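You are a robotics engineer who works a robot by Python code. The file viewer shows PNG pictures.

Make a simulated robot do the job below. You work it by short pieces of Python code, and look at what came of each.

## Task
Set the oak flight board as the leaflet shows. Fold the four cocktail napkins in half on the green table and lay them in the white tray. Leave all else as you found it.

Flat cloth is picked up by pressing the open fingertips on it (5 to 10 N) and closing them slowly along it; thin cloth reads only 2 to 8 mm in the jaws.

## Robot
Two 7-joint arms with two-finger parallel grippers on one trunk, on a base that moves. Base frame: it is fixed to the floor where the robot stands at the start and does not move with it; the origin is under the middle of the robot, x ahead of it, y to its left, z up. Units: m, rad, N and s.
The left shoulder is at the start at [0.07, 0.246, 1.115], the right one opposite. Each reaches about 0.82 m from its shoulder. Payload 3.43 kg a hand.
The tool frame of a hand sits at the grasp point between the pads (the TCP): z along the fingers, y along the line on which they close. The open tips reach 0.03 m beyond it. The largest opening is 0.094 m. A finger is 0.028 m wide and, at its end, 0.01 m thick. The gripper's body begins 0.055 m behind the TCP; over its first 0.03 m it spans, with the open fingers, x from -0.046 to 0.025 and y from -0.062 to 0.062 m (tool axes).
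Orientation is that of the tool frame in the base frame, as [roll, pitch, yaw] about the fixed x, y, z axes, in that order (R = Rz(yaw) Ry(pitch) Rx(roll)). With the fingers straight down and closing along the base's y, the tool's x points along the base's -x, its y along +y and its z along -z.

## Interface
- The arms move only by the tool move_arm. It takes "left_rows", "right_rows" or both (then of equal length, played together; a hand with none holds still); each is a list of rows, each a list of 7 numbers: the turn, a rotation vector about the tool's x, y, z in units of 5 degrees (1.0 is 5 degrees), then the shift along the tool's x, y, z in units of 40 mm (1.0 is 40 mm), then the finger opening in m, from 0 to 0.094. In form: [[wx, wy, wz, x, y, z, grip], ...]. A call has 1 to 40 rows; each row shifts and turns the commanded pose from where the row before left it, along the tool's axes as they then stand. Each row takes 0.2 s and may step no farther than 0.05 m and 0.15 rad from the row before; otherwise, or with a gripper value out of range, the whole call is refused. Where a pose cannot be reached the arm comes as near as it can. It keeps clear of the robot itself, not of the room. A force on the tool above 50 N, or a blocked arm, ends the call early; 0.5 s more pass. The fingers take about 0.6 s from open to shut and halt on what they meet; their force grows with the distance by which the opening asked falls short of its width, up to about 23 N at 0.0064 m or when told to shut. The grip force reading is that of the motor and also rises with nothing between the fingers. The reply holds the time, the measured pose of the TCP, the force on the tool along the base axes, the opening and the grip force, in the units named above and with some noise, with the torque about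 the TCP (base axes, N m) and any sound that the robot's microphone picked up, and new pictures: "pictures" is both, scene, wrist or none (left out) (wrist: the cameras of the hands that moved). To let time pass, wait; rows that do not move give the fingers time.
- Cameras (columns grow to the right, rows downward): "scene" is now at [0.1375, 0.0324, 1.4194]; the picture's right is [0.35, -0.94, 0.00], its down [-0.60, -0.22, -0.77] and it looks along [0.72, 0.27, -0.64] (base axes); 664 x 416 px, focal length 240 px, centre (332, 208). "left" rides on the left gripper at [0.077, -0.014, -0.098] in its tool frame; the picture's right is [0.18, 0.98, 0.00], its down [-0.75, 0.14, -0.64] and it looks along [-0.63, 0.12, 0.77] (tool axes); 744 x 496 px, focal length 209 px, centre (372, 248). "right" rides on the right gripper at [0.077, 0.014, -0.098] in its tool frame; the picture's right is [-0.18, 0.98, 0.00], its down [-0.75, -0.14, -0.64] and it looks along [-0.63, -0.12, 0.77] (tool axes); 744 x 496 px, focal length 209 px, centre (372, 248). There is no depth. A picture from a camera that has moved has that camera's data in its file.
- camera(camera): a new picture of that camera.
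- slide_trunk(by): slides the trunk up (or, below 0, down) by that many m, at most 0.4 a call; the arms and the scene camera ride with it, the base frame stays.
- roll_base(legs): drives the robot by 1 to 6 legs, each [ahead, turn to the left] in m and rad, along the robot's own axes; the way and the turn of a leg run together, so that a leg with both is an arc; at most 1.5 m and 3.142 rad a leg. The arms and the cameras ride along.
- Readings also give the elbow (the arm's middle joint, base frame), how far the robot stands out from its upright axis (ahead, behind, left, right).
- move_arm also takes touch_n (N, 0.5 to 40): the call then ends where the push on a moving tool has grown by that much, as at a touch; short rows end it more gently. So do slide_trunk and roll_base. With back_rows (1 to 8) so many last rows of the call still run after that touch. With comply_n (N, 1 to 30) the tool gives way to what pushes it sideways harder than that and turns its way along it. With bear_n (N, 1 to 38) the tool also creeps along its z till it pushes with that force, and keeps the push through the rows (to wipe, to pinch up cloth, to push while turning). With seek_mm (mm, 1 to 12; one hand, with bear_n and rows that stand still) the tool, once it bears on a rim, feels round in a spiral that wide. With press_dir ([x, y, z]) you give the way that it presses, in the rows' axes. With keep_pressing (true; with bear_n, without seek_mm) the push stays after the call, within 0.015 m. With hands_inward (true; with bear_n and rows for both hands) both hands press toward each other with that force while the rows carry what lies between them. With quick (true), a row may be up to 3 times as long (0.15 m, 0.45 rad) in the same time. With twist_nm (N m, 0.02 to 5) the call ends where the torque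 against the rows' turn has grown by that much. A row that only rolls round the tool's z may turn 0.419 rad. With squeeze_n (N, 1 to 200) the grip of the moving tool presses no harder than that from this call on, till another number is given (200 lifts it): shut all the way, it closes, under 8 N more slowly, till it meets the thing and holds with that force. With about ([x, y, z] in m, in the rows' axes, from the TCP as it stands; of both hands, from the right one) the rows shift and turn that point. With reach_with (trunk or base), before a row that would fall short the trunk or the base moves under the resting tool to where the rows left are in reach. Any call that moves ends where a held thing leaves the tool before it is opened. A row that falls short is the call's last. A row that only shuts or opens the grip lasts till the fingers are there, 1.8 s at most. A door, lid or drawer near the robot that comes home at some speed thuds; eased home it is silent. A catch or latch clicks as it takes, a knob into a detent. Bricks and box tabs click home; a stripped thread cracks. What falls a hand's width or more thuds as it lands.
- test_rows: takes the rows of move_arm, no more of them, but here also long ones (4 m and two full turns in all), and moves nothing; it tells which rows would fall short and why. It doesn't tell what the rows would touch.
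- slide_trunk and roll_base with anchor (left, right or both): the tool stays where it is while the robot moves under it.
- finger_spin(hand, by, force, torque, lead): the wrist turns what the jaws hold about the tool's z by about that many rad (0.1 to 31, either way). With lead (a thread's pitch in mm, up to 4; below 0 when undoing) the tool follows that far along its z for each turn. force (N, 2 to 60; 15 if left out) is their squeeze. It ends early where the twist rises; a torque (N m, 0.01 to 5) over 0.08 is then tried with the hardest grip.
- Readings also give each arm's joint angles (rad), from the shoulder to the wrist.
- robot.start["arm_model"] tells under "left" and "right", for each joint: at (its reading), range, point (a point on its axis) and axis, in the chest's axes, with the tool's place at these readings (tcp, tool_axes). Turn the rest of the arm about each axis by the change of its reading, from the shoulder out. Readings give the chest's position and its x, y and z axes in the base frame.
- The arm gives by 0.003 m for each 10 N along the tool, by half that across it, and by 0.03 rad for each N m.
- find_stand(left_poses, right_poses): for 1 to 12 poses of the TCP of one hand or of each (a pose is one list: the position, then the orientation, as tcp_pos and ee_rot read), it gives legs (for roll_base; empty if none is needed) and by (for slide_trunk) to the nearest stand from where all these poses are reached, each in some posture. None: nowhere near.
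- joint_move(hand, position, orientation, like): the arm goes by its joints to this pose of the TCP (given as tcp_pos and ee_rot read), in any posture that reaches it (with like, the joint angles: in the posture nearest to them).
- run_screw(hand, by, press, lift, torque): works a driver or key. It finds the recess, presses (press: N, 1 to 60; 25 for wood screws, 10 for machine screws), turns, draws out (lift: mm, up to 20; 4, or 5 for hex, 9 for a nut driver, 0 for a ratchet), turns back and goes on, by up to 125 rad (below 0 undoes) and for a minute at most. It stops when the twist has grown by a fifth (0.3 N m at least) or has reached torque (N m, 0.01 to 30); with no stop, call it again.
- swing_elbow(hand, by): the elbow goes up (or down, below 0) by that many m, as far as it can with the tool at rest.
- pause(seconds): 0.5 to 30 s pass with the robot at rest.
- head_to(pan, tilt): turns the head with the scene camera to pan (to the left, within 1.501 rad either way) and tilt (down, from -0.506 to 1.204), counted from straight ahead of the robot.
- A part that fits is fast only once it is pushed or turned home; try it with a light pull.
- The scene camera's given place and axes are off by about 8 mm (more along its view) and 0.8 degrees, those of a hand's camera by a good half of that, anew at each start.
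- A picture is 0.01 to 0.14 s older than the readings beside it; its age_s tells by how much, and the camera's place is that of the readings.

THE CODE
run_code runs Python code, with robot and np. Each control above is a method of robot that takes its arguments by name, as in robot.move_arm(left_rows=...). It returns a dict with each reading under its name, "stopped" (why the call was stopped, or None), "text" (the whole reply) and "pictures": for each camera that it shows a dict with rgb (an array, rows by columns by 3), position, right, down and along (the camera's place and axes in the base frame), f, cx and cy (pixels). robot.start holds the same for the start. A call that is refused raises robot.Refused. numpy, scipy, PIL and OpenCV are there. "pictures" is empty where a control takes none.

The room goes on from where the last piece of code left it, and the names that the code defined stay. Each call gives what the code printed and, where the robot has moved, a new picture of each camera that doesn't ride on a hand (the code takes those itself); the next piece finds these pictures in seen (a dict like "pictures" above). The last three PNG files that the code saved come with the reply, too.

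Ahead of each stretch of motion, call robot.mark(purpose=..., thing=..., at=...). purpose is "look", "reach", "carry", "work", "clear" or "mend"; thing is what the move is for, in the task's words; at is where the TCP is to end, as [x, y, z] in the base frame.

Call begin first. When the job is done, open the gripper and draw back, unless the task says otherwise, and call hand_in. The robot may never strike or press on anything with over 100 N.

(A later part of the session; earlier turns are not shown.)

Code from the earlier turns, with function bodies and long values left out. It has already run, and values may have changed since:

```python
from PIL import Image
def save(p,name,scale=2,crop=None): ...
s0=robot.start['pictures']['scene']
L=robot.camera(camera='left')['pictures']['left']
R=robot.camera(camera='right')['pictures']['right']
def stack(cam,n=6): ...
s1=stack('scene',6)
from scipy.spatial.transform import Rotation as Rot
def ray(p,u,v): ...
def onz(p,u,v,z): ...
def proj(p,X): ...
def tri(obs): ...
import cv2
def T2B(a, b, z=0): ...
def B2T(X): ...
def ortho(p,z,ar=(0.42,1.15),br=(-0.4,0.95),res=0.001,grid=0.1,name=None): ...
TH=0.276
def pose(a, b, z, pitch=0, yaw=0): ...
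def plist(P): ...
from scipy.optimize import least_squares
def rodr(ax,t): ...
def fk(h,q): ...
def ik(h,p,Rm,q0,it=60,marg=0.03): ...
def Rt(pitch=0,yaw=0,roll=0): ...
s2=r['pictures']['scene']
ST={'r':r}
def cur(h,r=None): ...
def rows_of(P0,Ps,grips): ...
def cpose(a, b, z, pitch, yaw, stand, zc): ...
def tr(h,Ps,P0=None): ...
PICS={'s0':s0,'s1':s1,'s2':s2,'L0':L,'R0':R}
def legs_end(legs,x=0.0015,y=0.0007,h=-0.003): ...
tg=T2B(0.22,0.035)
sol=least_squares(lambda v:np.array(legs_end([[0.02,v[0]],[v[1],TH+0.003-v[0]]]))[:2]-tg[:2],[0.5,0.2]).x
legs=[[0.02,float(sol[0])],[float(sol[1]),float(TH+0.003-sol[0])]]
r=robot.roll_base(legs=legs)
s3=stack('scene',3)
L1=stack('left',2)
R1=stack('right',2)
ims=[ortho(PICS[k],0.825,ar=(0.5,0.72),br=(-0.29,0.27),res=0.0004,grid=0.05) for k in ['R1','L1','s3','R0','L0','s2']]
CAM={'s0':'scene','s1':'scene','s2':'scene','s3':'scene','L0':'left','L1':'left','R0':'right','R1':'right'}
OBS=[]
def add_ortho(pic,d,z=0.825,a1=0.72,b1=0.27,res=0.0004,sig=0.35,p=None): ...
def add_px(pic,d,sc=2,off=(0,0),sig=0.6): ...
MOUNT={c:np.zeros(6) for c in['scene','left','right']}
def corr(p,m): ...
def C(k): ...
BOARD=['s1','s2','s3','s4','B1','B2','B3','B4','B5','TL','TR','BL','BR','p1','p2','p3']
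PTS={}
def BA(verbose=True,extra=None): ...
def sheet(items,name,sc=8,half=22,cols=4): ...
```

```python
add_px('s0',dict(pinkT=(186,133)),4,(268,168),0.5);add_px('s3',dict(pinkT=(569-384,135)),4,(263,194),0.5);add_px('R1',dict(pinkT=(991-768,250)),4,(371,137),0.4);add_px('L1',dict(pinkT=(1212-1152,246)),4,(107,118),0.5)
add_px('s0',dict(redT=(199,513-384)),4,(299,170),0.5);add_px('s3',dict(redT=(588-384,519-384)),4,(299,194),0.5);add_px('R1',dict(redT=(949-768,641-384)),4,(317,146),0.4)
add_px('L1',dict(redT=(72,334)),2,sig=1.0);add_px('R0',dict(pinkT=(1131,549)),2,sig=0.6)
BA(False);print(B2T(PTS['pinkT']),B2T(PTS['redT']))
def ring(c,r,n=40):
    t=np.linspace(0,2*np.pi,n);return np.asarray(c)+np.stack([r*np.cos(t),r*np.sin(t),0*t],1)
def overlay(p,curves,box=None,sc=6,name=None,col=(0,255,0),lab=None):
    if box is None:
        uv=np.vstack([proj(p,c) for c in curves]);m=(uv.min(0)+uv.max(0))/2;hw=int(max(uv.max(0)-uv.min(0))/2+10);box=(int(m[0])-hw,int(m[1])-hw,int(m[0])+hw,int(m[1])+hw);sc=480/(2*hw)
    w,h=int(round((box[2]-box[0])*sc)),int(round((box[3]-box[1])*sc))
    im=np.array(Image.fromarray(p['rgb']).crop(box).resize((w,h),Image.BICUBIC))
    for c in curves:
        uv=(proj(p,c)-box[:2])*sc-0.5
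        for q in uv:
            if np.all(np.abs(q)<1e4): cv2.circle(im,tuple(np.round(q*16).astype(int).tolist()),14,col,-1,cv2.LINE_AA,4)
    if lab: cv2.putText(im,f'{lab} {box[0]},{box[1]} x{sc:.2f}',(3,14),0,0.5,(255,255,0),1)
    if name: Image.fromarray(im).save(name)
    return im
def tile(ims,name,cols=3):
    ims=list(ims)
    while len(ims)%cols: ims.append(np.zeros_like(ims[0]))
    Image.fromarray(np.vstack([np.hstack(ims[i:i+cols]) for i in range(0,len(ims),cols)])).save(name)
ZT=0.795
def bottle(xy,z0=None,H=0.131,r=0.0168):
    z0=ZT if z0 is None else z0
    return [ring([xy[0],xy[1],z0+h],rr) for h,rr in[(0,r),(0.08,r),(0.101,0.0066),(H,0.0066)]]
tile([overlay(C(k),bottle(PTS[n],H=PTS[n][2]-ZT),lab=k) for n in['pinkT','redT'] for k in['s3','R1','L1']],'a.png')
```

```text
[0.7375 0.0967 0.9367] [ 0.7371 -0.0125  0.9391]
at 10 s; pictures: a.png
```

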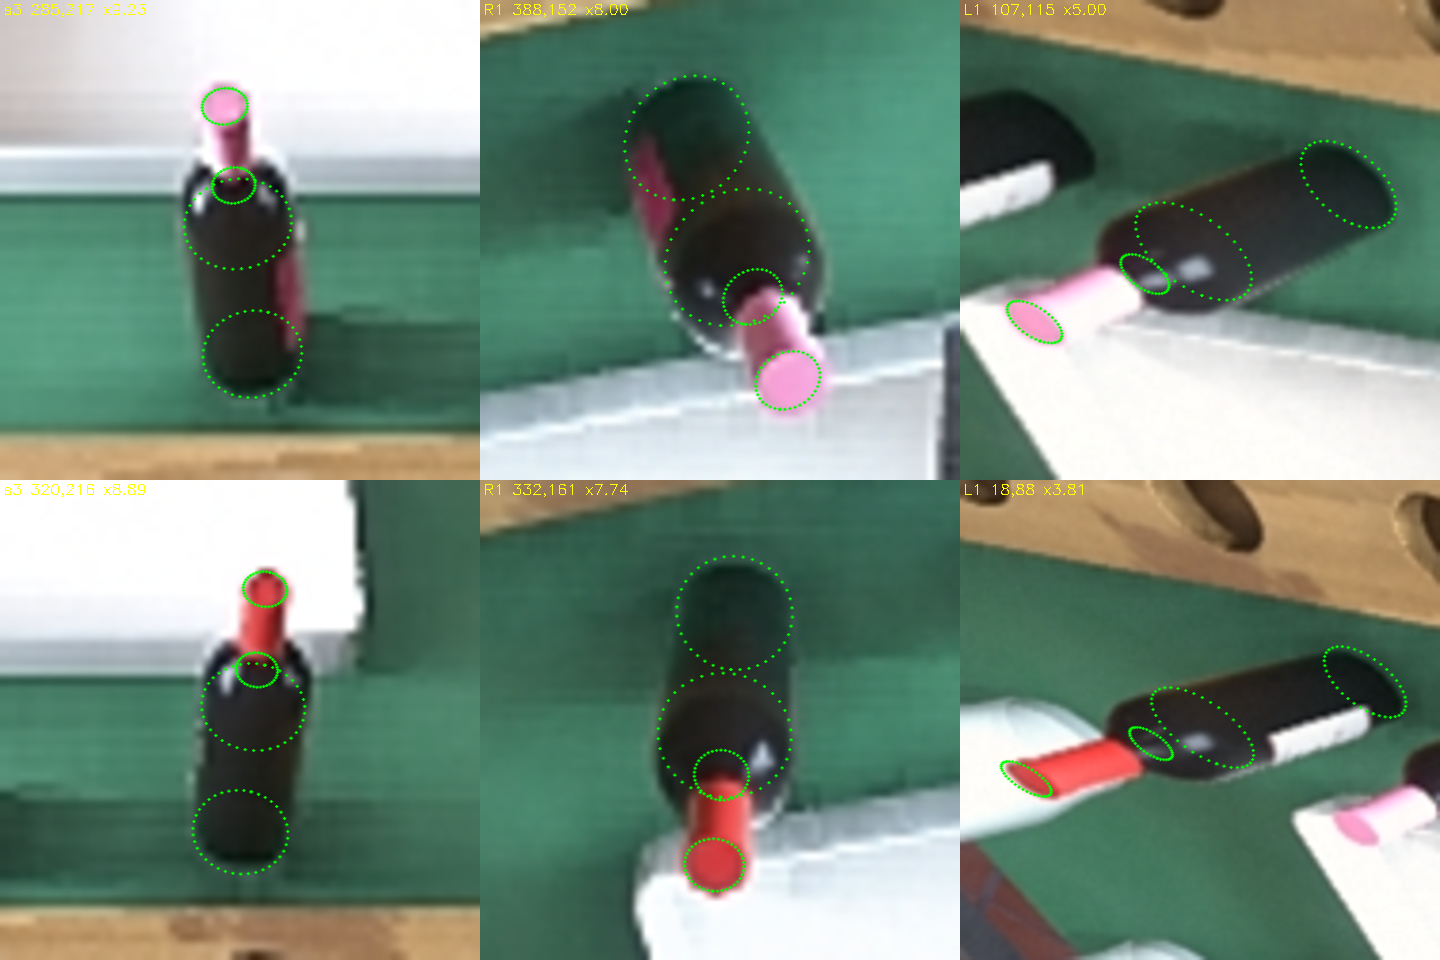

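```python
from scipy.ndimage import gaussian_filter1d
DD=np.diag([-1.,1,-1])
def P6(v):
    return T2B(v[0],v[1],v[2]),Rot.from_matrix(Rt(v[3],v[4]+TH,v[5]))
YAW={'left':0.,'right':0.};GR={'left':0.094,'right':0.094}
def now6(h,r=None):
    p,Rm=cur(h,r);y,pt,ro=Rot.from_matrix(Rm.as_matrix()@DD).as_euler('ZYX');y-=TH
    y+=2*np.pi*np.round((YAW[h]-y)/(2*np.pi))
    return np.r_[B2T(p),-pt,y,ro]
def W(a,b,z,pitch=0,yaw=0,roll=0,g=None): return np.array([a,b,z,pitch,yaw,roll,np.nan if g is None else g])
def dense(h,wps,step,rstep,rnd):
    v=[np.r_[now6(h),GR[h]]]
    for w in wps:
        w=np.array(w,float);w[np.isnan(w)]=v[-1][np.isnan(w)];v.append(w)
    v=np.array(v);d=np.diff(v,axis=0)
    c=np.maximum.reduce([np.linalg.norm(d[:,:3],axis=1)/step,np.linalg.norm(d[:,3:6],axis=1)/rstep,np.abs(d[:,6])/0.03,1e-3+0*d[:,0]])
    s=np.r_[0,np.cumsum(c)];N=400;t=np.linspace(0,s[-1],N)
    D=np.stack([np.interp(t,s,v[:,i]) for i in range(7)],1)
    sg=min(rnd/s[-1]*N,N/10)
    if len(wps)>1 and sg>0.5:
        E=np.vstack([2*D[0]-D[:0:-1],D,2*D[-1]-D[-2::-1]]);D=gaussian_filter1d(E,sg,axis=0)[N-1:2*N-1]
    return D,s[-1]
def plan(paths,step=0.04,rstep=0.125,rnd=0.45,n=None,ease=True):
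    Ds={h:dense(h,w,step,rstep,rnd) for h,w in paths.items()}
    c=max(x[1] for x in Ds.values())
    n=n or int(np.ceil(c+(1.0 if ease else -1e-3)));n=max(n,1)
    w=np.ones(n)
    if ease and n>=3: w[0]=0.6;w[-1]=0.4
    u=np.cumsum(w)/w.sum();out={};V={}
    for h,(D,_) in Ds.items():
        vv=np.stack([np.interp(u,np.linspace(0,1,len(D)),D[:,i]) for i in range(7)],1);V[h]=vv
        out[h+'_rows']=rows_of(cur(h),[P6(x) for x in vv],np.clip(vv[:,6],0,0.094))
    return out,V
def brief(r):
    s=f"t={r['t']} stopped={r['stopped']}"
    for h in['left','right']:
        s+=f"\n {h} {now6(h,r).round(4)} F={r[h+'_ft_force']} w={r[h+'_width']} gf={r[h+'_grasp_force']} q={np.round(r[h+'_joint angles'],2).tolist()}"
    known={'stopped','text','t','pictures','trunk travel left (down, up)','robot x, y, heading','stands out','chest position','chest axes','head pan, tilt'}
    for k,v in r.items():
        if k not in known and not any(k==h+x for h in['left','right'] for x in['_tcp_pos','_ee_rot','_ft_force','_wrist_torque','_width','_grasp_force','_joint angles','_elbow']): s+=f'\n {k}: {v}'
    print(s)
def test(paths,**k):
    rows,V=plan(paths,**k);t=robot.test_rows(**rows);print(len(next(iter(rows.values()))),'rows:',t['text']);return t
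def go(paths,step=0.04,rstep=0.125,rnd=0.45,n=None,ease=True,check=True,hold=0,quiet=False,**kw):
    rows,V=plan(paths,step,rstep,rnd,n,ease)
    for h in paths: rows[h+'_rows']+=[[0]*6+[rows[h+'_rows'][-1][6]]]*hold
    if check:
        t=robot.test_rows(**rows)
        if any('fall short' in k for k in t): print('NOT MOVED',t['text']);raise RuntimeError('short')
    r=robot.move_arm(**rows,**kw);ST['r']=r
    for h in paths: YAW[h]=V[h][-1,4];GR[h]=float(np.clip(V[h][-1,6],0,0.094))
    if not quiet: brief(r)
    return r
def grip(h,g,n=1,**kw):
    r=robot.move_arm(**{h+'_rows':[[0]*6+[g]]*n},**kw);ST['r']=r;GR[h]=g;brief(r);return r
def mark(purpose,thing,w): robot.mark(purpose=purpose,thing=thing,at=[float(x) for x in T2B(w[0],w[1],w[2])])
def shot(cam,name=None,n=2):
    p=stack(cam,n)
    if name: PICS[name]=p;CAM[name]=cam
    return corr(p,MOUNT[cam])
red=B2T(PTS['redT']);pink=B2T(PTS['pinkT'])
yr=np.radians(-150)
test({'right':[W(red[0],red[1],1.0,0,yr,g=0.07),W(red[0],red[1],0.892,0,yr)]})
s3h=B2T(PTS['s3'])
t=tr('right',[P6(w) for w in [W(red[0],red[1],1.0,0,yr),W(red[0],red[1],0.892,0,yr),W(red[0],red[1],0.94,0,yr),W(s3h[0],s3h[1],0.94,0,0),W(s3h[0],s3h[1],0.9,0,0)]]);print(t['text'],t.keys())
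```

```text
25 rows: every row is in reach
every row is in reach dict_keys(['stopped', 'text', 'every row is in reach', 'pictures'])
at 10 s; pictures: scene
```

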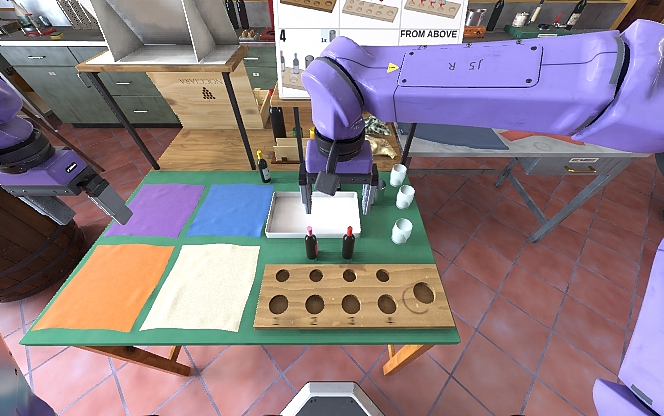

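```python
mark('reach','red bottle',W(red[0],red[1],0.892))
go({'right':[W(red[0],red[1],0.99,0,yr,g=0.07)]})
p=shot('right','R2');save(p,'r.png',2)
ortho(p,0.8192,ar=(0.5,0.72),br=(-0.29,0.27),res=0.0004,grid=0.05,name='a.png');
```

```text
t=14.6 stopped=None
 left [ 0.6216  0.4622  1.1496 -0.     -0.0004 -0.0004] F=[-0.5, -0.3, 0.1] w=0.094 gf=0.1 q=[2.78, -0.29, -0.78, 1.9, 0.9, -1.43, -0.49]
 right [ 0.7373 -0.0125  0.9901 -0.002  -2.6186  0.0036] F=[-0.2, 0.5, 0.2] w=0.0709 gf=0.0 q=[2.17, 0.18, 0.82, 1.54, 1.92, 1.27, 0.06]
 right joints allow a turn about the tool's z of: [3.316, -2.967]
at 15 s; pictures: scene, r.png, a.png
```

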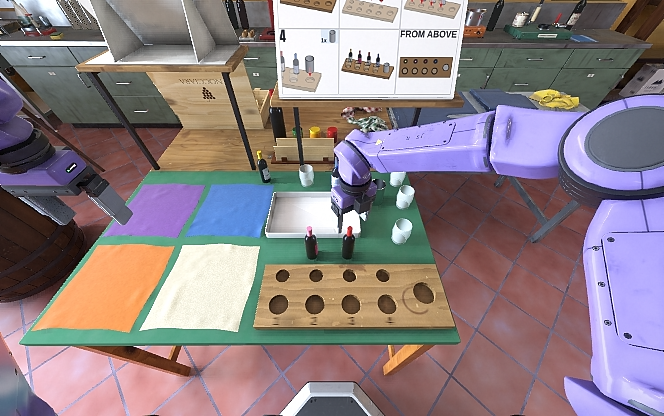

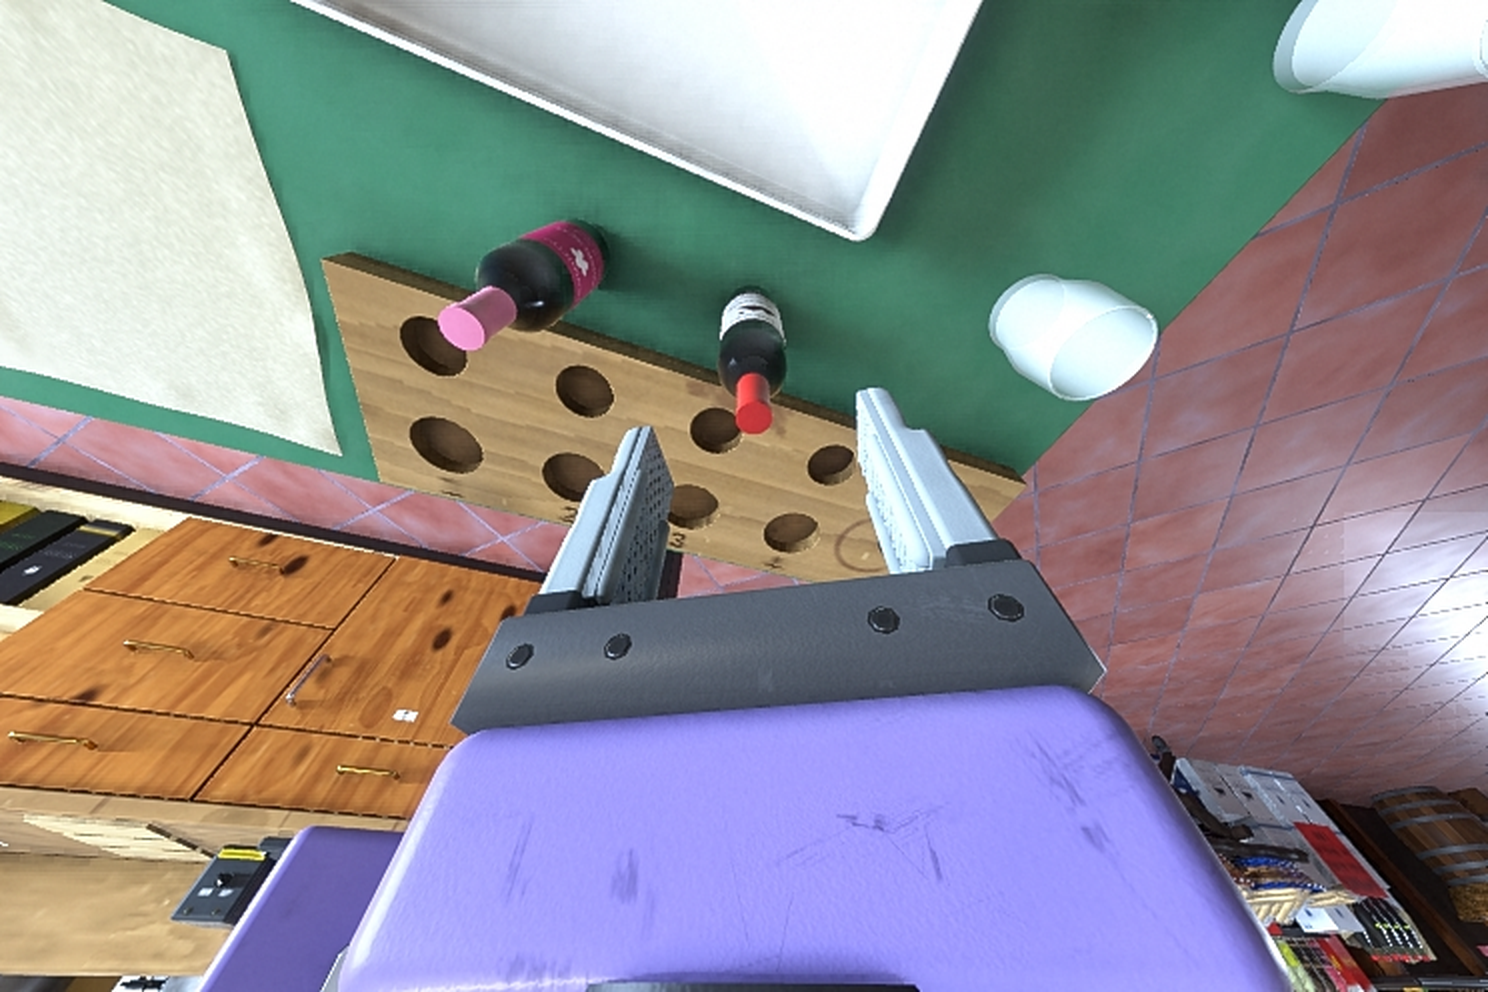

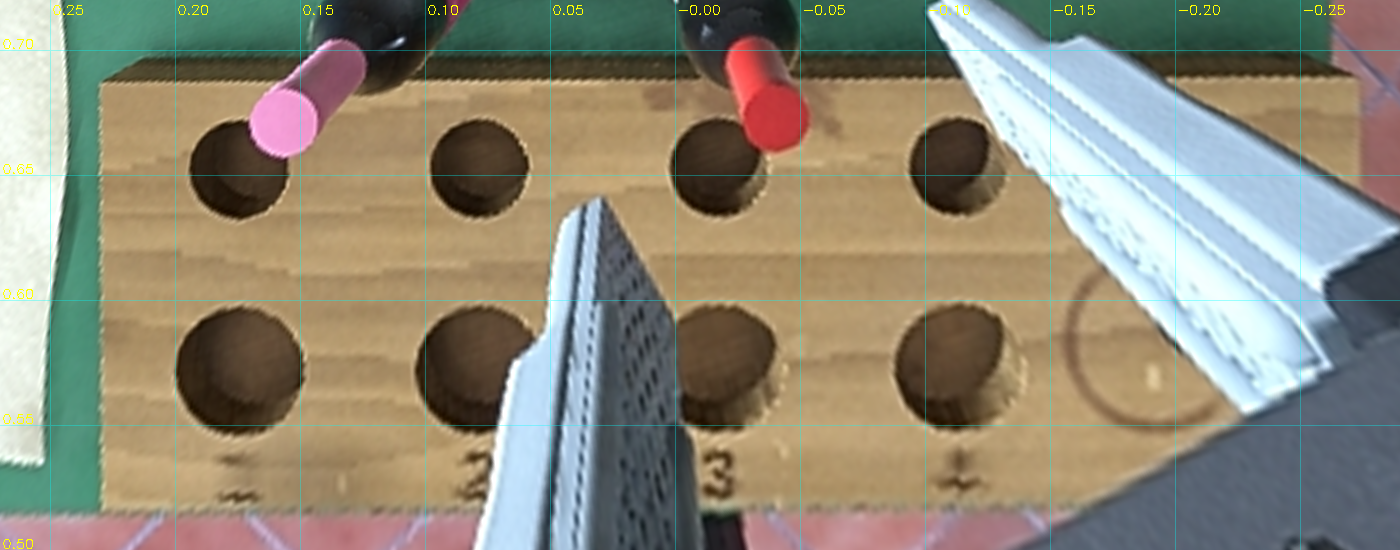

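```python
add_ortho('R2',dict(s1=(240,169),s2=(480,168),s3=(720,167),s4=(959,166),B1=(240,371),B2=(480,370),B3=(720,369),B4=(960,367),TL=(101,83),TR=(1359,76),BL=(101,512),p2=(1153,377),pinkT=(284,122),redT=(776,117)),z=0.8192,p=p,sig=0.4)
add_px('R2',dict(cNR=(341,456),cFR=(228,50)))
BA()
s4=shot('scene','s4',4)
save(s4,'a.png',7,(270,0,470,110))
tile([overlay(C(k),bottle(PTS[n],H=PTS[n][2]-ZT),lab=k) for n in['pinkT','redT'] for k in['R2']],'b.png',2)
```

```text
rms 0.45834001927296925
scene [-1.5702  5.0692  1.1985 -1.1934  3.1717 -2.2814] [1.4 1.9 2.2 2.3 1.9 1.8]
left [-1.1861  1.3464 -5.4246 -3.2121  5.4564  3.717 ] [1.1 1.8 2.1 2.2 1.7 1.7]
right [-3.6438 -2.6946 -4.4215  3.4364 -5.3709 -3.0733] [0.6 1.7 1.9 1.7 1.5 1.6]
B1 [0.575  0.1743 0.8211] [0.6 0.7 2.7]
B2 [0.5752 0.079  0.8211] [0.5 0.6 2.7]
B3 [ 0.5754 -0.016   0.8211] [0.5 0.5 2.7]
B4 [ 0.5757 -0.1115  0.8211] [0.6 0.6 2.7]
B5 [ 0.606  -0.2167  0.8211] [0.7 0.7 2.7]
BL [0.5198 0.2289 0.8212] [0.7 0.7 2.7]
BR [ 0.521  -0.2711  0.8211] [0.7 0.8 2.7]
TL [0.6898 0.2293 0.8211] [0.7 0.7 2.7]
TR [ 0.6914 -0.2714  0.8211] [0.8 0.8 2.7]
bFL [1.054  0.5171 0.7959] [3.2 3.4 4.2]
bNL [0.8041 0.5215 0.797 ] [1.6 2.4 3.6]
cFL [0.7706 0.5184 0.7965] [1.5 2.3 3.5]
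cFR [0.7669 0.2671 0.7968] [0.9 1.  2.9]
cNL [0.5179 0.522  0.7979] [1.2 1.6 3.3]
cNR [0.5148 0.2733 0.7975] [0.8 0.9 2.8]
oFL [0.7687 0.7912 0.7972] [2.5 6.2 5.8]
oFR [0.7665 0.5406 0.7976] [1.5 2.2 3.3]
oNL [0.5166 0.7929 0.7995] [1.7 3.8 4.3]
oNR [0.5138 0.5449 0.7978] [1.2 1.7 3.4]
p1 [0.5891 0.032  0.821 ] [0.5 0.5 2.7]
p2 [ 0.5718 -0.1885  0.8211] [0.6 0.6 2.7]
p3 [ 0.6507 -0.2347  0.8211] [0.8 0.8 2.7]
pFR [1.0509 0.5424 0.7952] [3.  3.5 4.2]
pNR [0.8015 0.5457 0.7959] [1.7 2.5 3.6]
pinkT [0.7349 0.0962 0.938 ] [0.6 0.6 2.6]
redT [ 0.7358 -0.0141  0.9385] [0.6 0.6 2.7]
s1 [0.6551 0.1746 0.8211] [0.6 0.7 2.7]
s2 [0.6552 0.0791 0.8211] [0.6 0.6 2.7]
s3 [ 0.6554 -0.016   0.8211] [0.6 0.5 2.7]
s4 [ 0.6557 -0.1113  0.8211] [0.6 0.6 2.7]
tNL [0.4881 0.8025 0.7949] [2.2 4.5 5.6]
tNR [ 0.4914 -0.2815  0.7973] [1.1 2.4 4.5]
at 15 s; pictures: a.png, b.png
```

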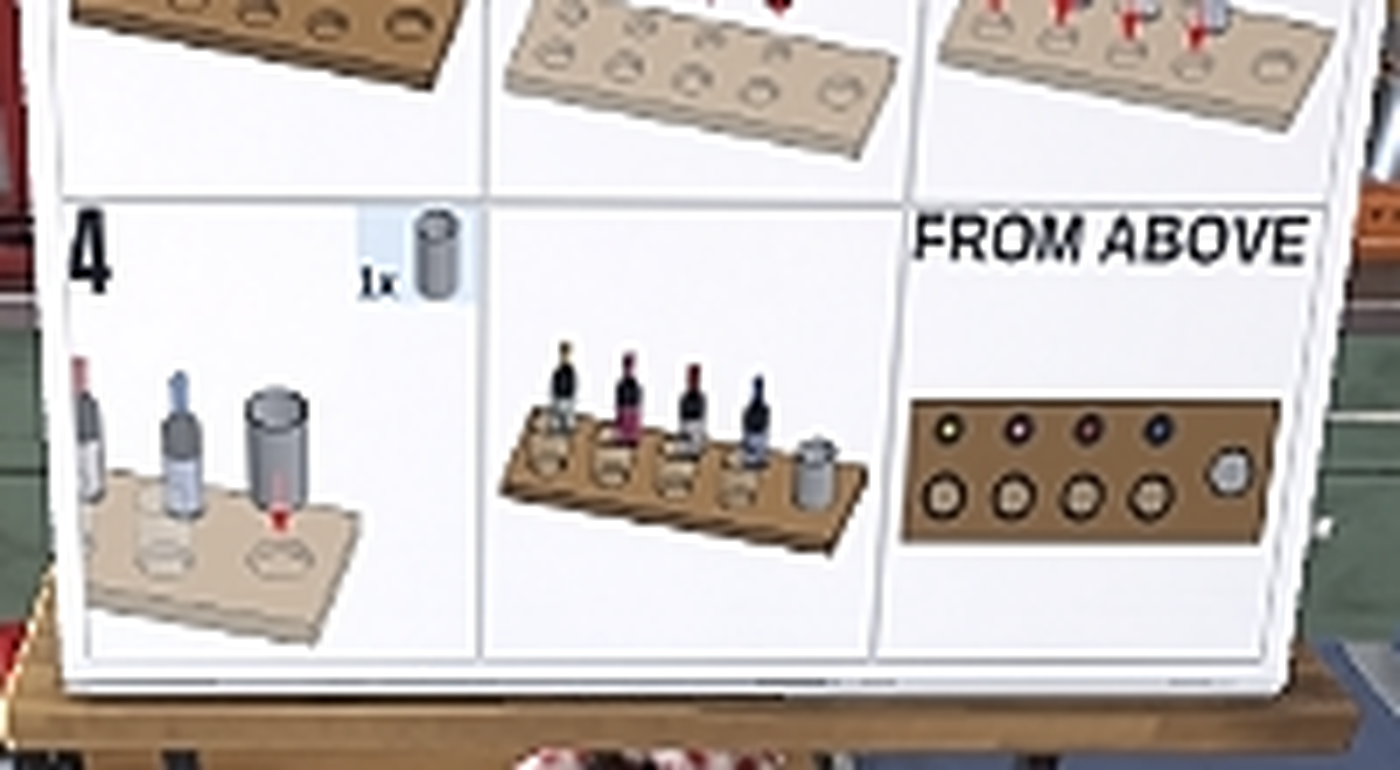

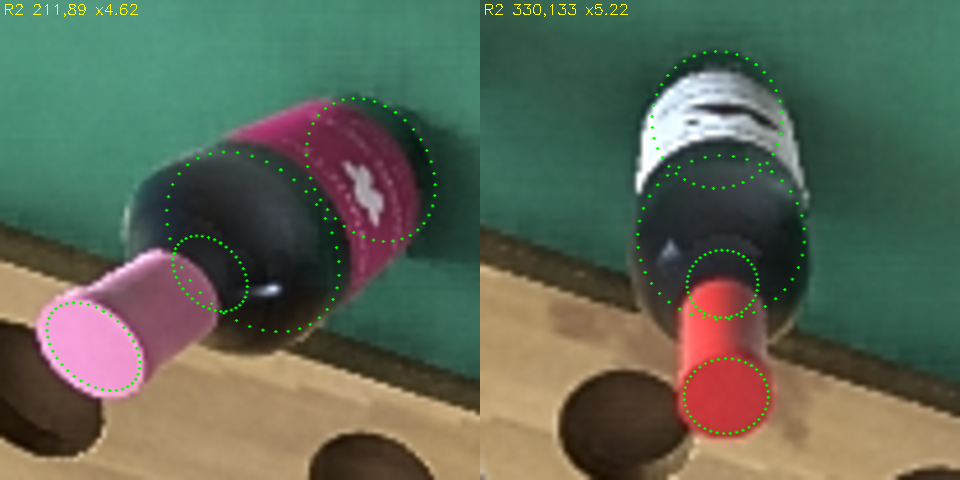

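```python
ZT=0.797;ZB=0.821
red=B2T(PTS['redT']);pink=B2T(PTS['pinkT']);H={k:B2T(PTS[k]) for k in BOARD}
yr=np.radians(-155)
go({'right':[W(red[0],red[1],0.965,0,yr),W(red[0],red[1],0.894,0,yr,g=0.06)]},step=0.03)
r=grip('right',0.0,squeeze_n=18)
p=shot('right');save(p,'r.png',2)
```

```text
t=16.2 stopped=None
 left [ 0.6215  0.4621  1.1497 -0.     -0.0004 -0.0004] F=[-0.5, -0.1, 0.2] w=0.094 gf=0.0 q=[2.78, -0.29, -0.78, 1.9, 0.9, -1.43, -0.49]
 right [ 0.7353 -0.0141  0.8943  0.007  -2.7056  0.0004] F=[-0.7, 0.8, 0.8] w=0.0611 gf=0.1 q=[1.98, 0.14, 0.76, 1.5, 1.86, 1.1, 0.25]
 right joints allow a turn about the tool's z of: [3.142, -3.142]
t=17.1 stopped=None
 left [ 0.6215  0.4623  1.1495 -0.     -0.0004 -0.0004] F=[-0.4, -0.1, 0.3] w=0.094 gf=0.0 q=[2.78, -0.29, -0.78, 1.9, 0.9, -1.43, -0.49]
 right [ 0.7355 -0.0137  0.8941  0.007  -2.7056  0.0004] F=[-0.6, 0.3, 1.1] w=0.0361 gf=16.1 q=[1.98, 0.14, 0.76, 1.5, 1.86, 1.1, 0.25]
 left_mean force: [-0.56, -0.09, 0.27]
 right_mean force: [-0.59, 0.45, 0.69]
 right joints allow a turn about the tool's z of: [3.142, -3.142]
at 17 s; pictures: scene, r.png
```

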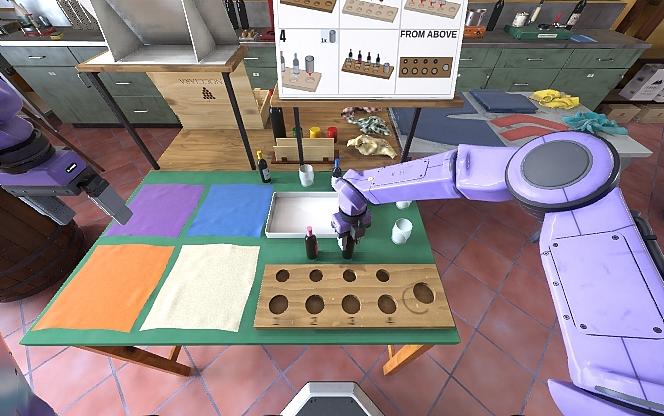

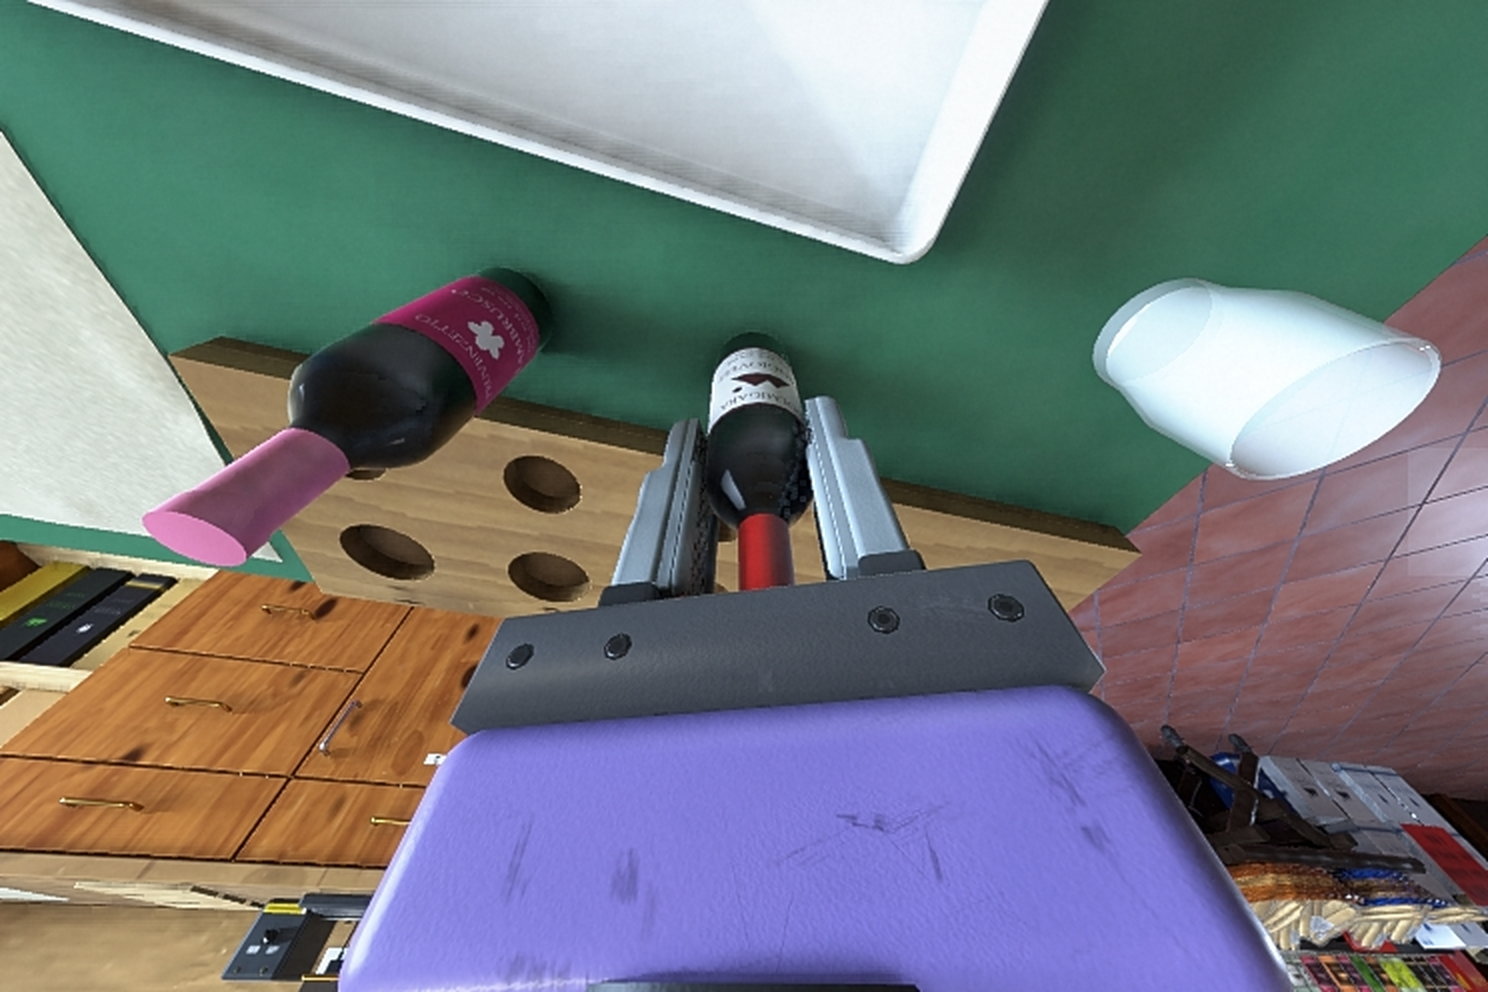

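```python
HELD={}
def take(h,ab,z0=None):
    p,Rm=cur(h);X=T2B(ab[0],ab[1],ZT if z0 is None else z0);d=Rm.inv().apply(X-p)
    # jaws centre it along the closing line
    y=Rm.apply([0,1,0]);X=X-y*((T2B(ab[0],ab[1],p[2])-p)@y)
    HELD[h]=dict(d=Rm.inv().apply(X-p),R=Rm,yaw=now6(h)[4],v=now6(h));print('bottom in tool',HELD[h]['d'])
def put(h,ab,zb,yaw,g=None):
    v=HELD[h]['v'].copy();v[4]=yaw;_,Rm=P6(v)
    v[:3]=B2T(T2B(ab[0],ab[1],zb)-Rm.apply(HELD[h]['d']));return W(*v,g=g)
def heldpos(h):
    p,Rm=cur(h);return p+Rm.apply(HELD[h]['d'])
take('right',red)
yp=np.radians(3)
mark('carry','red bottle',put('right',H['s3'],0.807,yp))
go({'right':[put('right',red,ZT+0.05,yr),put('right',H['s3'],ZB+0.035,yp-0.3),put('right',H['s3'],ZB+0.008,yp)]},rstep=0.13,step=0.03)
p=shot('right','R3');X=heldpos('right');print(B2T(X),H['s3'])
overlay(p,[ring(PTS['s3'],0.0195),ring(X,0.0178),ring(X+[0,0,0.02],0.0178),ring(PTS['s2'],0.0195),ring(PTS['s4'],0.0195),ring(PTS['B3'],0.0255)],box=(270,90,490,240),sc=6,name='r.png')
ortho(p,ZB,ar=(0.5,0.72),br=(-0.29,0.27),res=0.0004,grid=0.05,name='a.png');
```

```text
bottom in tool [ 0.0008 -0.      0.0971]
t=22.4 stopped=None
 left [ 0.6217  0.4622  1.1495 -0.     -0.0004 -0.0004] F=[-0.3, -0.4, 0.2] w=0.094 gf=0.1 q=[2.78, -0.29, -0.78, 1.9, 0.9, -1.43, -0.49]
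 right [ 0.6554 -0.0164  0.9259  0.007   0.0466  0.0036] F=[0.1, 0.2, -1.3] w=0.036 gf=18.4 q=[2.07, 0.32, 0.88, 1.88, 1.63, 1.13, -2.22]
 right joints allow a turn about the tool's z of: [5.76, -0.698]
[ 0.6553 -0.0161  0.8288] [ 0.6554 -0.016   0.8211]
at 22 s; pictures: scene, r.png, a.png
```

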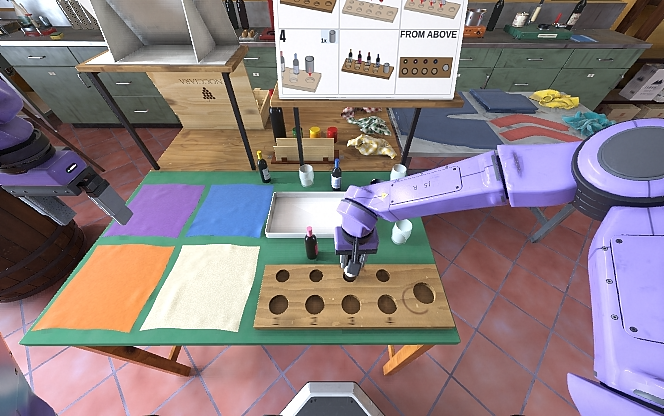

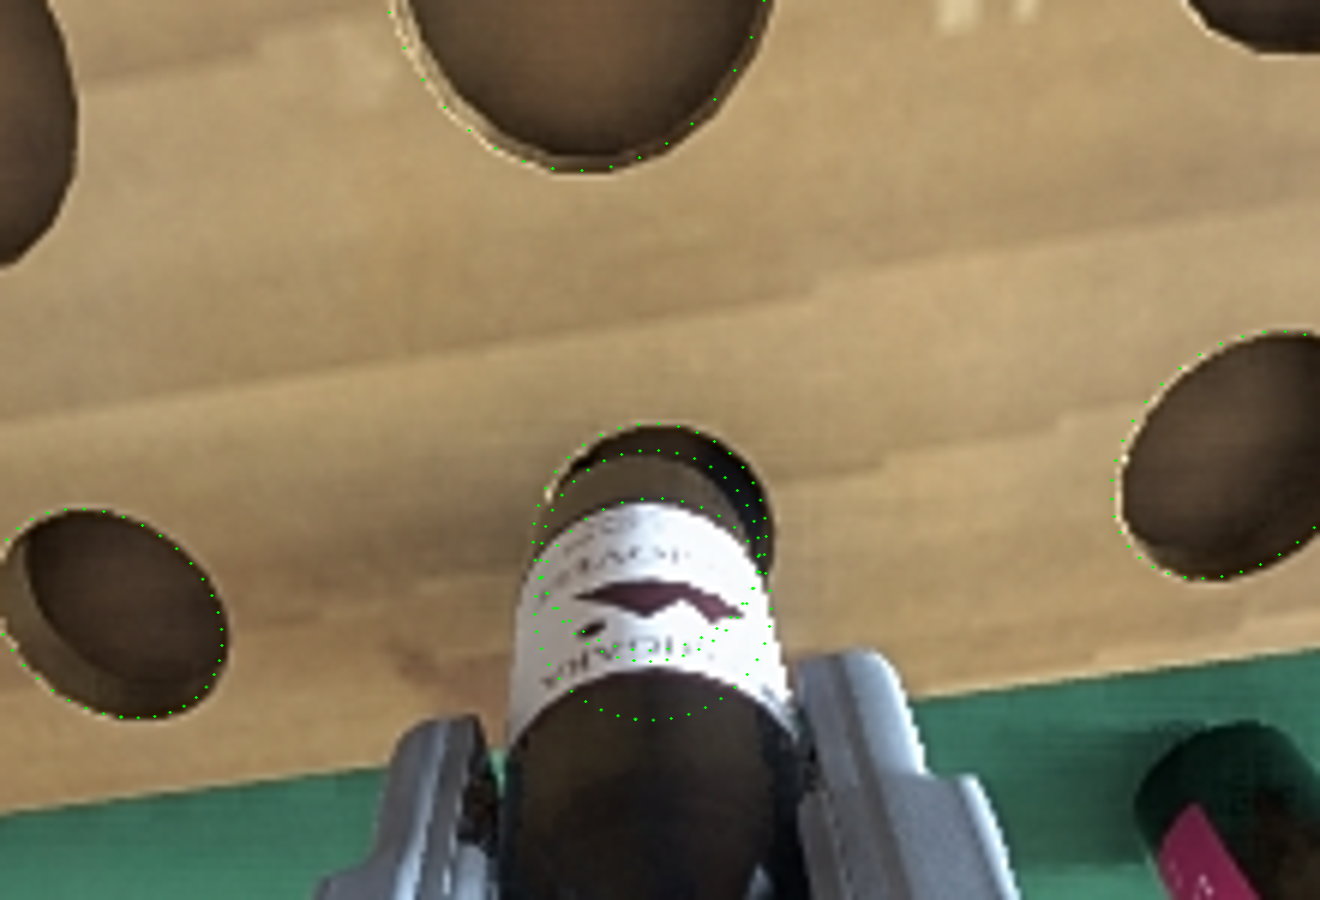

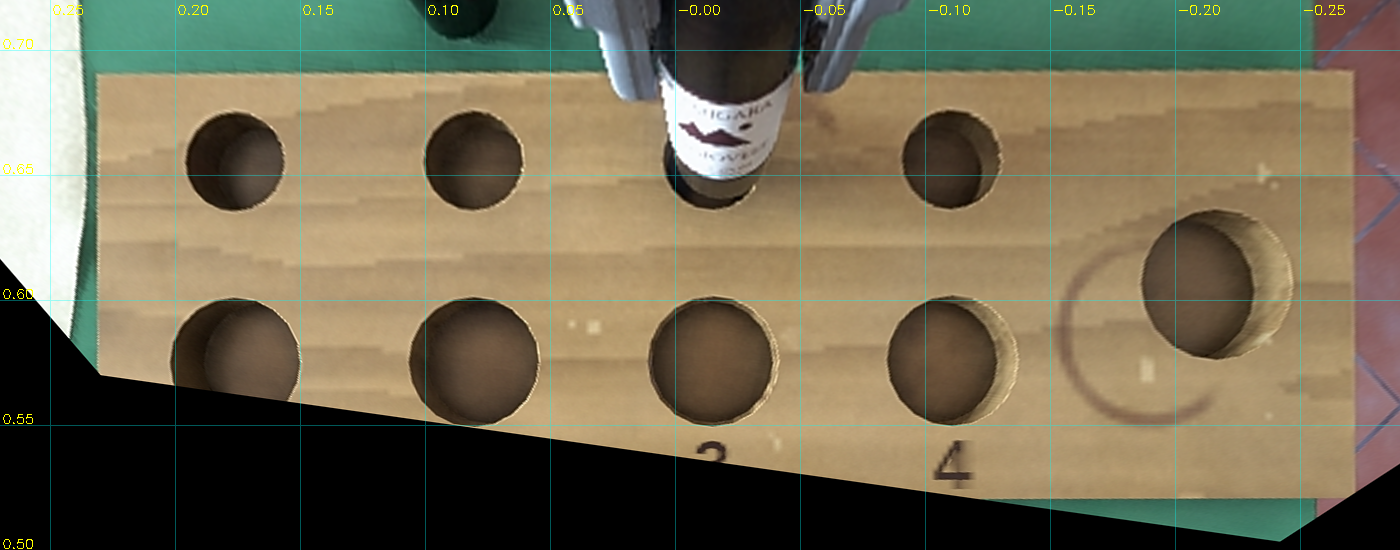

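```python
add_ortho('R3',dict(s1=(235.5,161),s2=(474.5,160.5),s4=(951.5,160),B1=(236,362),B2=(475,361.5),B3=(713.5,361),B4=(953,360.5),B5=(1217,284),TL=(98,73),TR=(1353,70),BR=(1355,498),p1=(594,327),p2=(1147,370),p3=(1263,172)),z=ZB,p=p,sig=0.4)
r=go({'right':[put('right',H['s3']+[0,0.0008,0],0.800,yp)]},step=0.004,ease=False,touch_n=4)
print(B2T(heldpos('right')))
```

```text
t=24.0 stopped=stopped in row 5 (right hand): the force on the tool changed by as much as was asked; the commanded pose now lies on the row's line, as far along as the tool got
 left [ 0.6216  0.4622  1.1496 -0.     -0.0004 -0.0004] F=[-0.7, 0.0, 0.3] w=0.094 gf=0.1 q=[2.78, -0.29, -0.78, 1.9, 0.9, -1.43, -0.49]
 right [ 0.6559 -0.0162  0.9163  0.007   0.0556  0.0056] F=[-0.2, 0.6, -1.4] w=0.0357 gf=17.5 q=[2.05, 0.31, 0.87, 1.87, 1.62, 1.12, -2.22]
 right joints allow a turn about the tool's z of: [5.236, -0.698]
 stopped in row 5 (right hand): the force on the tool changed by as much as was asked; the commanded pose now lies on the row's line, as far along as the tool got
[ 0.6558 -0.0157  0.8192]
at 24 s; pictures: scene
```

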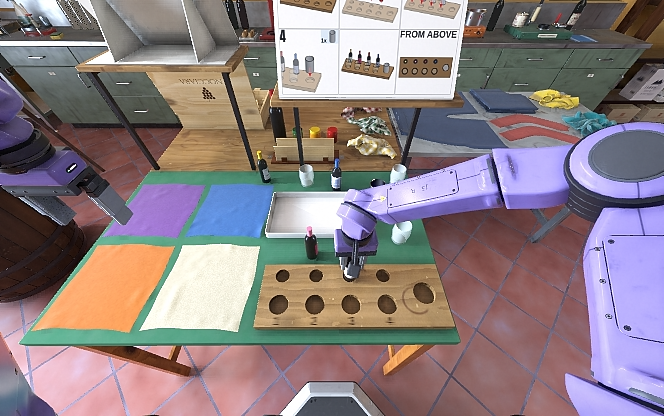

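```python
p=shot('right');X=heldpos('right');print(r['text'])
overlay(p,[ring(PTS['s3'],0.0195,80),ring(X,0.0178)],box=(340,140,420,220),sc=12,name='r.png');
```

```text
t: 24.0
left_tcp_pos: [0.4721, 0.6141, 1.1496]
left_ee_rot: [3.142, 0.0, -2.866]
left_ft_force: [-0.7, 0.0, 0.3]
left_wrist_torque: [-0.02, -0.12, -0.02]
left_width: 0.094
left_grasp_force: 0.1
left_joint angles: [2.779, -0.288, -0.782, 1.902, 0.899, -1.433, -0.487]
left_elbow: [0.334, 0.322, 1.433]
right_tcp_pos: [0.6355, 0.1632, 0.9163]
right_ee_rot: [3.136, 0.007, -2.81]
right_ft_force: [-0.2, 0.6, -1.4]
right_wrist_torque: [0.01, -0.01, 0.01]
right_width: 0.0357
right_grasp_force: 17.5
right_joint angles: [2.053, 0.307, 0.871, 1.869, 1.618, 1.117, -2.217]
right_elbow: [0.603, -0.118, 1.29]
right joints allow a turn about the tool's z of: [5.236, -0.698]
trunk travel left (down, up): [-0.756, 0.084]
robot x, y, heading: [0.1991, 0.0908, 0.277]
stands out: [0.5, 0.27, 0.49, 0.38]
chest position: [0.2012, 0.0936, 1.1757]
chest axes: [[0.9624, 0.2717, -0.0001], [-0.2717, 0.9624, 0.0], [0.0001, 0.0001, 1.0]]
head pan, tilt: [0.002, 0.852]
stopped in row 5 (right hand): the force on the tool changed by as much as was asked; the commanded pose now lies on the row's line, as far along as the tool got
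at 24 s; pictures: r.png
```

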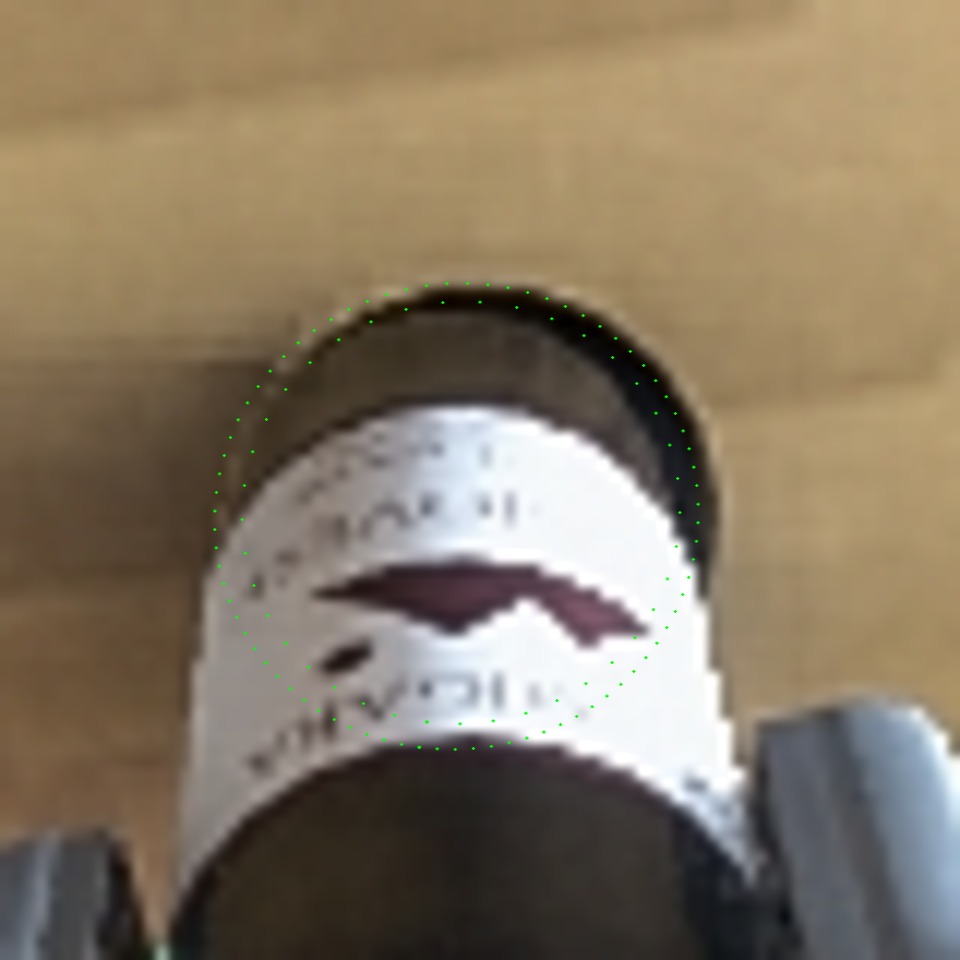

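```python
v=now6('right')
r=go({'right':[W(v[0],v[1]+0.0021,v[2]+0.0005,v[3],v[4],v[5]),W(v[0],v[1]+0.0021,v[2]-0.019,v[3],v[4],v[5])]},step=0.0025,rnd=0.1,ease=False,touch_n=4)
X=heldpos('right');print(B2T(X))
p=shot('right');overlay(p,[ring(PTS['s3'],0.0195,80)],box=(340,140,420,230),sc=8,name='r.png');
```

```text
t=26.3 stopped=stopped in row 9 (right hand): the force on the tool changed by as much as was asked; the commanded pose now lies on the row's line, as far along as the tool got
 left [ 0.6219  0.4622  1.1493 -0.     -0.0004 -0.0004] F=[-0.3, 0.3, 0.1] w=0.094 gf=0.1 q=[2.78, -0.29, -0.78, 1.9, 0.9, -1.43, -0.49]
 right [ 0.6561 -0.0142  0.9039  0.005   0.0556  0.0036] F=[-0.2, 0.0, -1.3] w=0.0357 gf=18.0 q=[2.02, 0.29, 0.86, 1.86, 1.6, 1.1, -2.2]
 right joints allow a turn about the tool's z of: [5.236, -0.698]
 stopped in row 9 (right hand): the force on the tool changed by as much as was asked; the commanded pose now lies on the row's line, as far along as the tool got
[ 0.6557 -0.0139  0.8068]
at 26 s; pictures: scene, r.png
```

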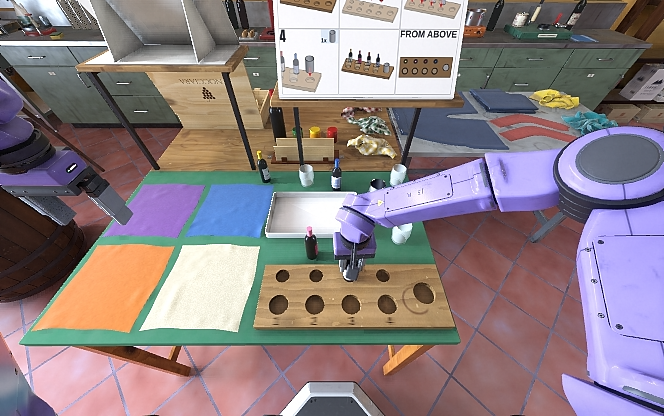

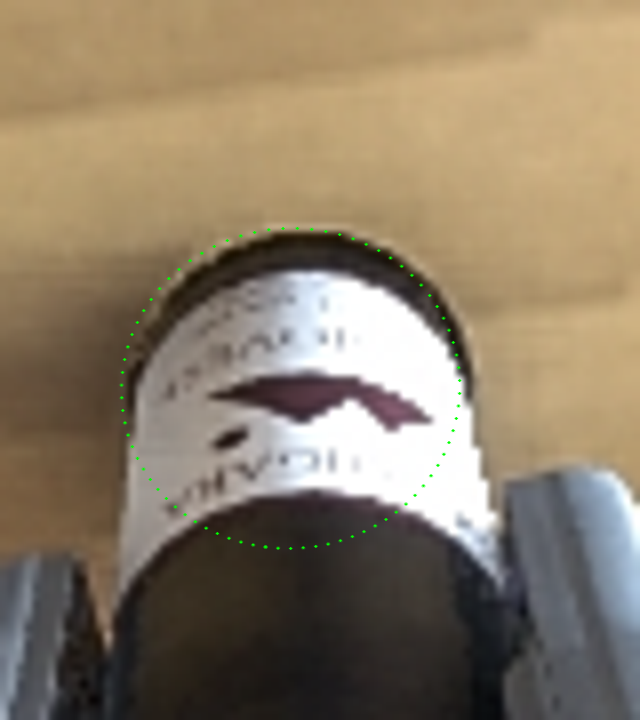

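```python
v=now6('right')
mark('clear','red bottle',W(0.80,-0.15,1.03))
r=grip('right',0.058)
go({'right':[W(v[0],v[1],1.0,0,v[4]),W(0.80,-0.15,1.03,0.65,0.3,g=0.075)]})
s5=shot('scene','s5',4);p=shot('right','R4')
save(p,'r.png',2);save(s5,'a.png',6,(240,130,440,300))
```

```text
t=26.8 stopped=None
 left [ 0.6216  0.4622  1.1496 -0.     -0.0004 -0.0004] F=[-0.2, 0.2, 0.1] w=0.094 gf=0.1 q=[2.78, -0.29, -0.78, 1.9, 0.9, -1.43, -0.49]
 right [ 0.6553 -0.0141  0.904   0.007   0.0556  0.0036] F=[0.0, 0.1, 0.4] w=0.0578 gf=0.1 q=[2.02, 0.29, 0.86, 1.86, 1.6, 1.1, -2.19]
 left_mean force: [-0.16, 0.19, 0.04]
 right_mean force: [-0.08, 0.11, -0.31]
 right joints allow a turn about the tool's z of: [5.236, -0.698]
t=29.2 stopped=None
 left [ 0.6216  0.4623  1.1496 -0.     -0.0004 -0.0004] F=[-0.5, 0.1, 0.1] w=0.094 gf=0.0 q=[2.78, -0.29, -0.78, 1.9, 0.9, -1.44, -0.49]
 right [ 0.7996 -0.1502  1.0308  0.653   0.3036 -0.0016] F=[-1.1, -2.0, 0.4] w=0.0738 gf=0.1 q=[2.31, 0.78, 0.72, 1.95, 1.22, 0.76, -2.42]
 right joints allow a turn about the tool's z of: [5.76, -0.698]
at 29 s; pictures: scene, r.png, a.png
```

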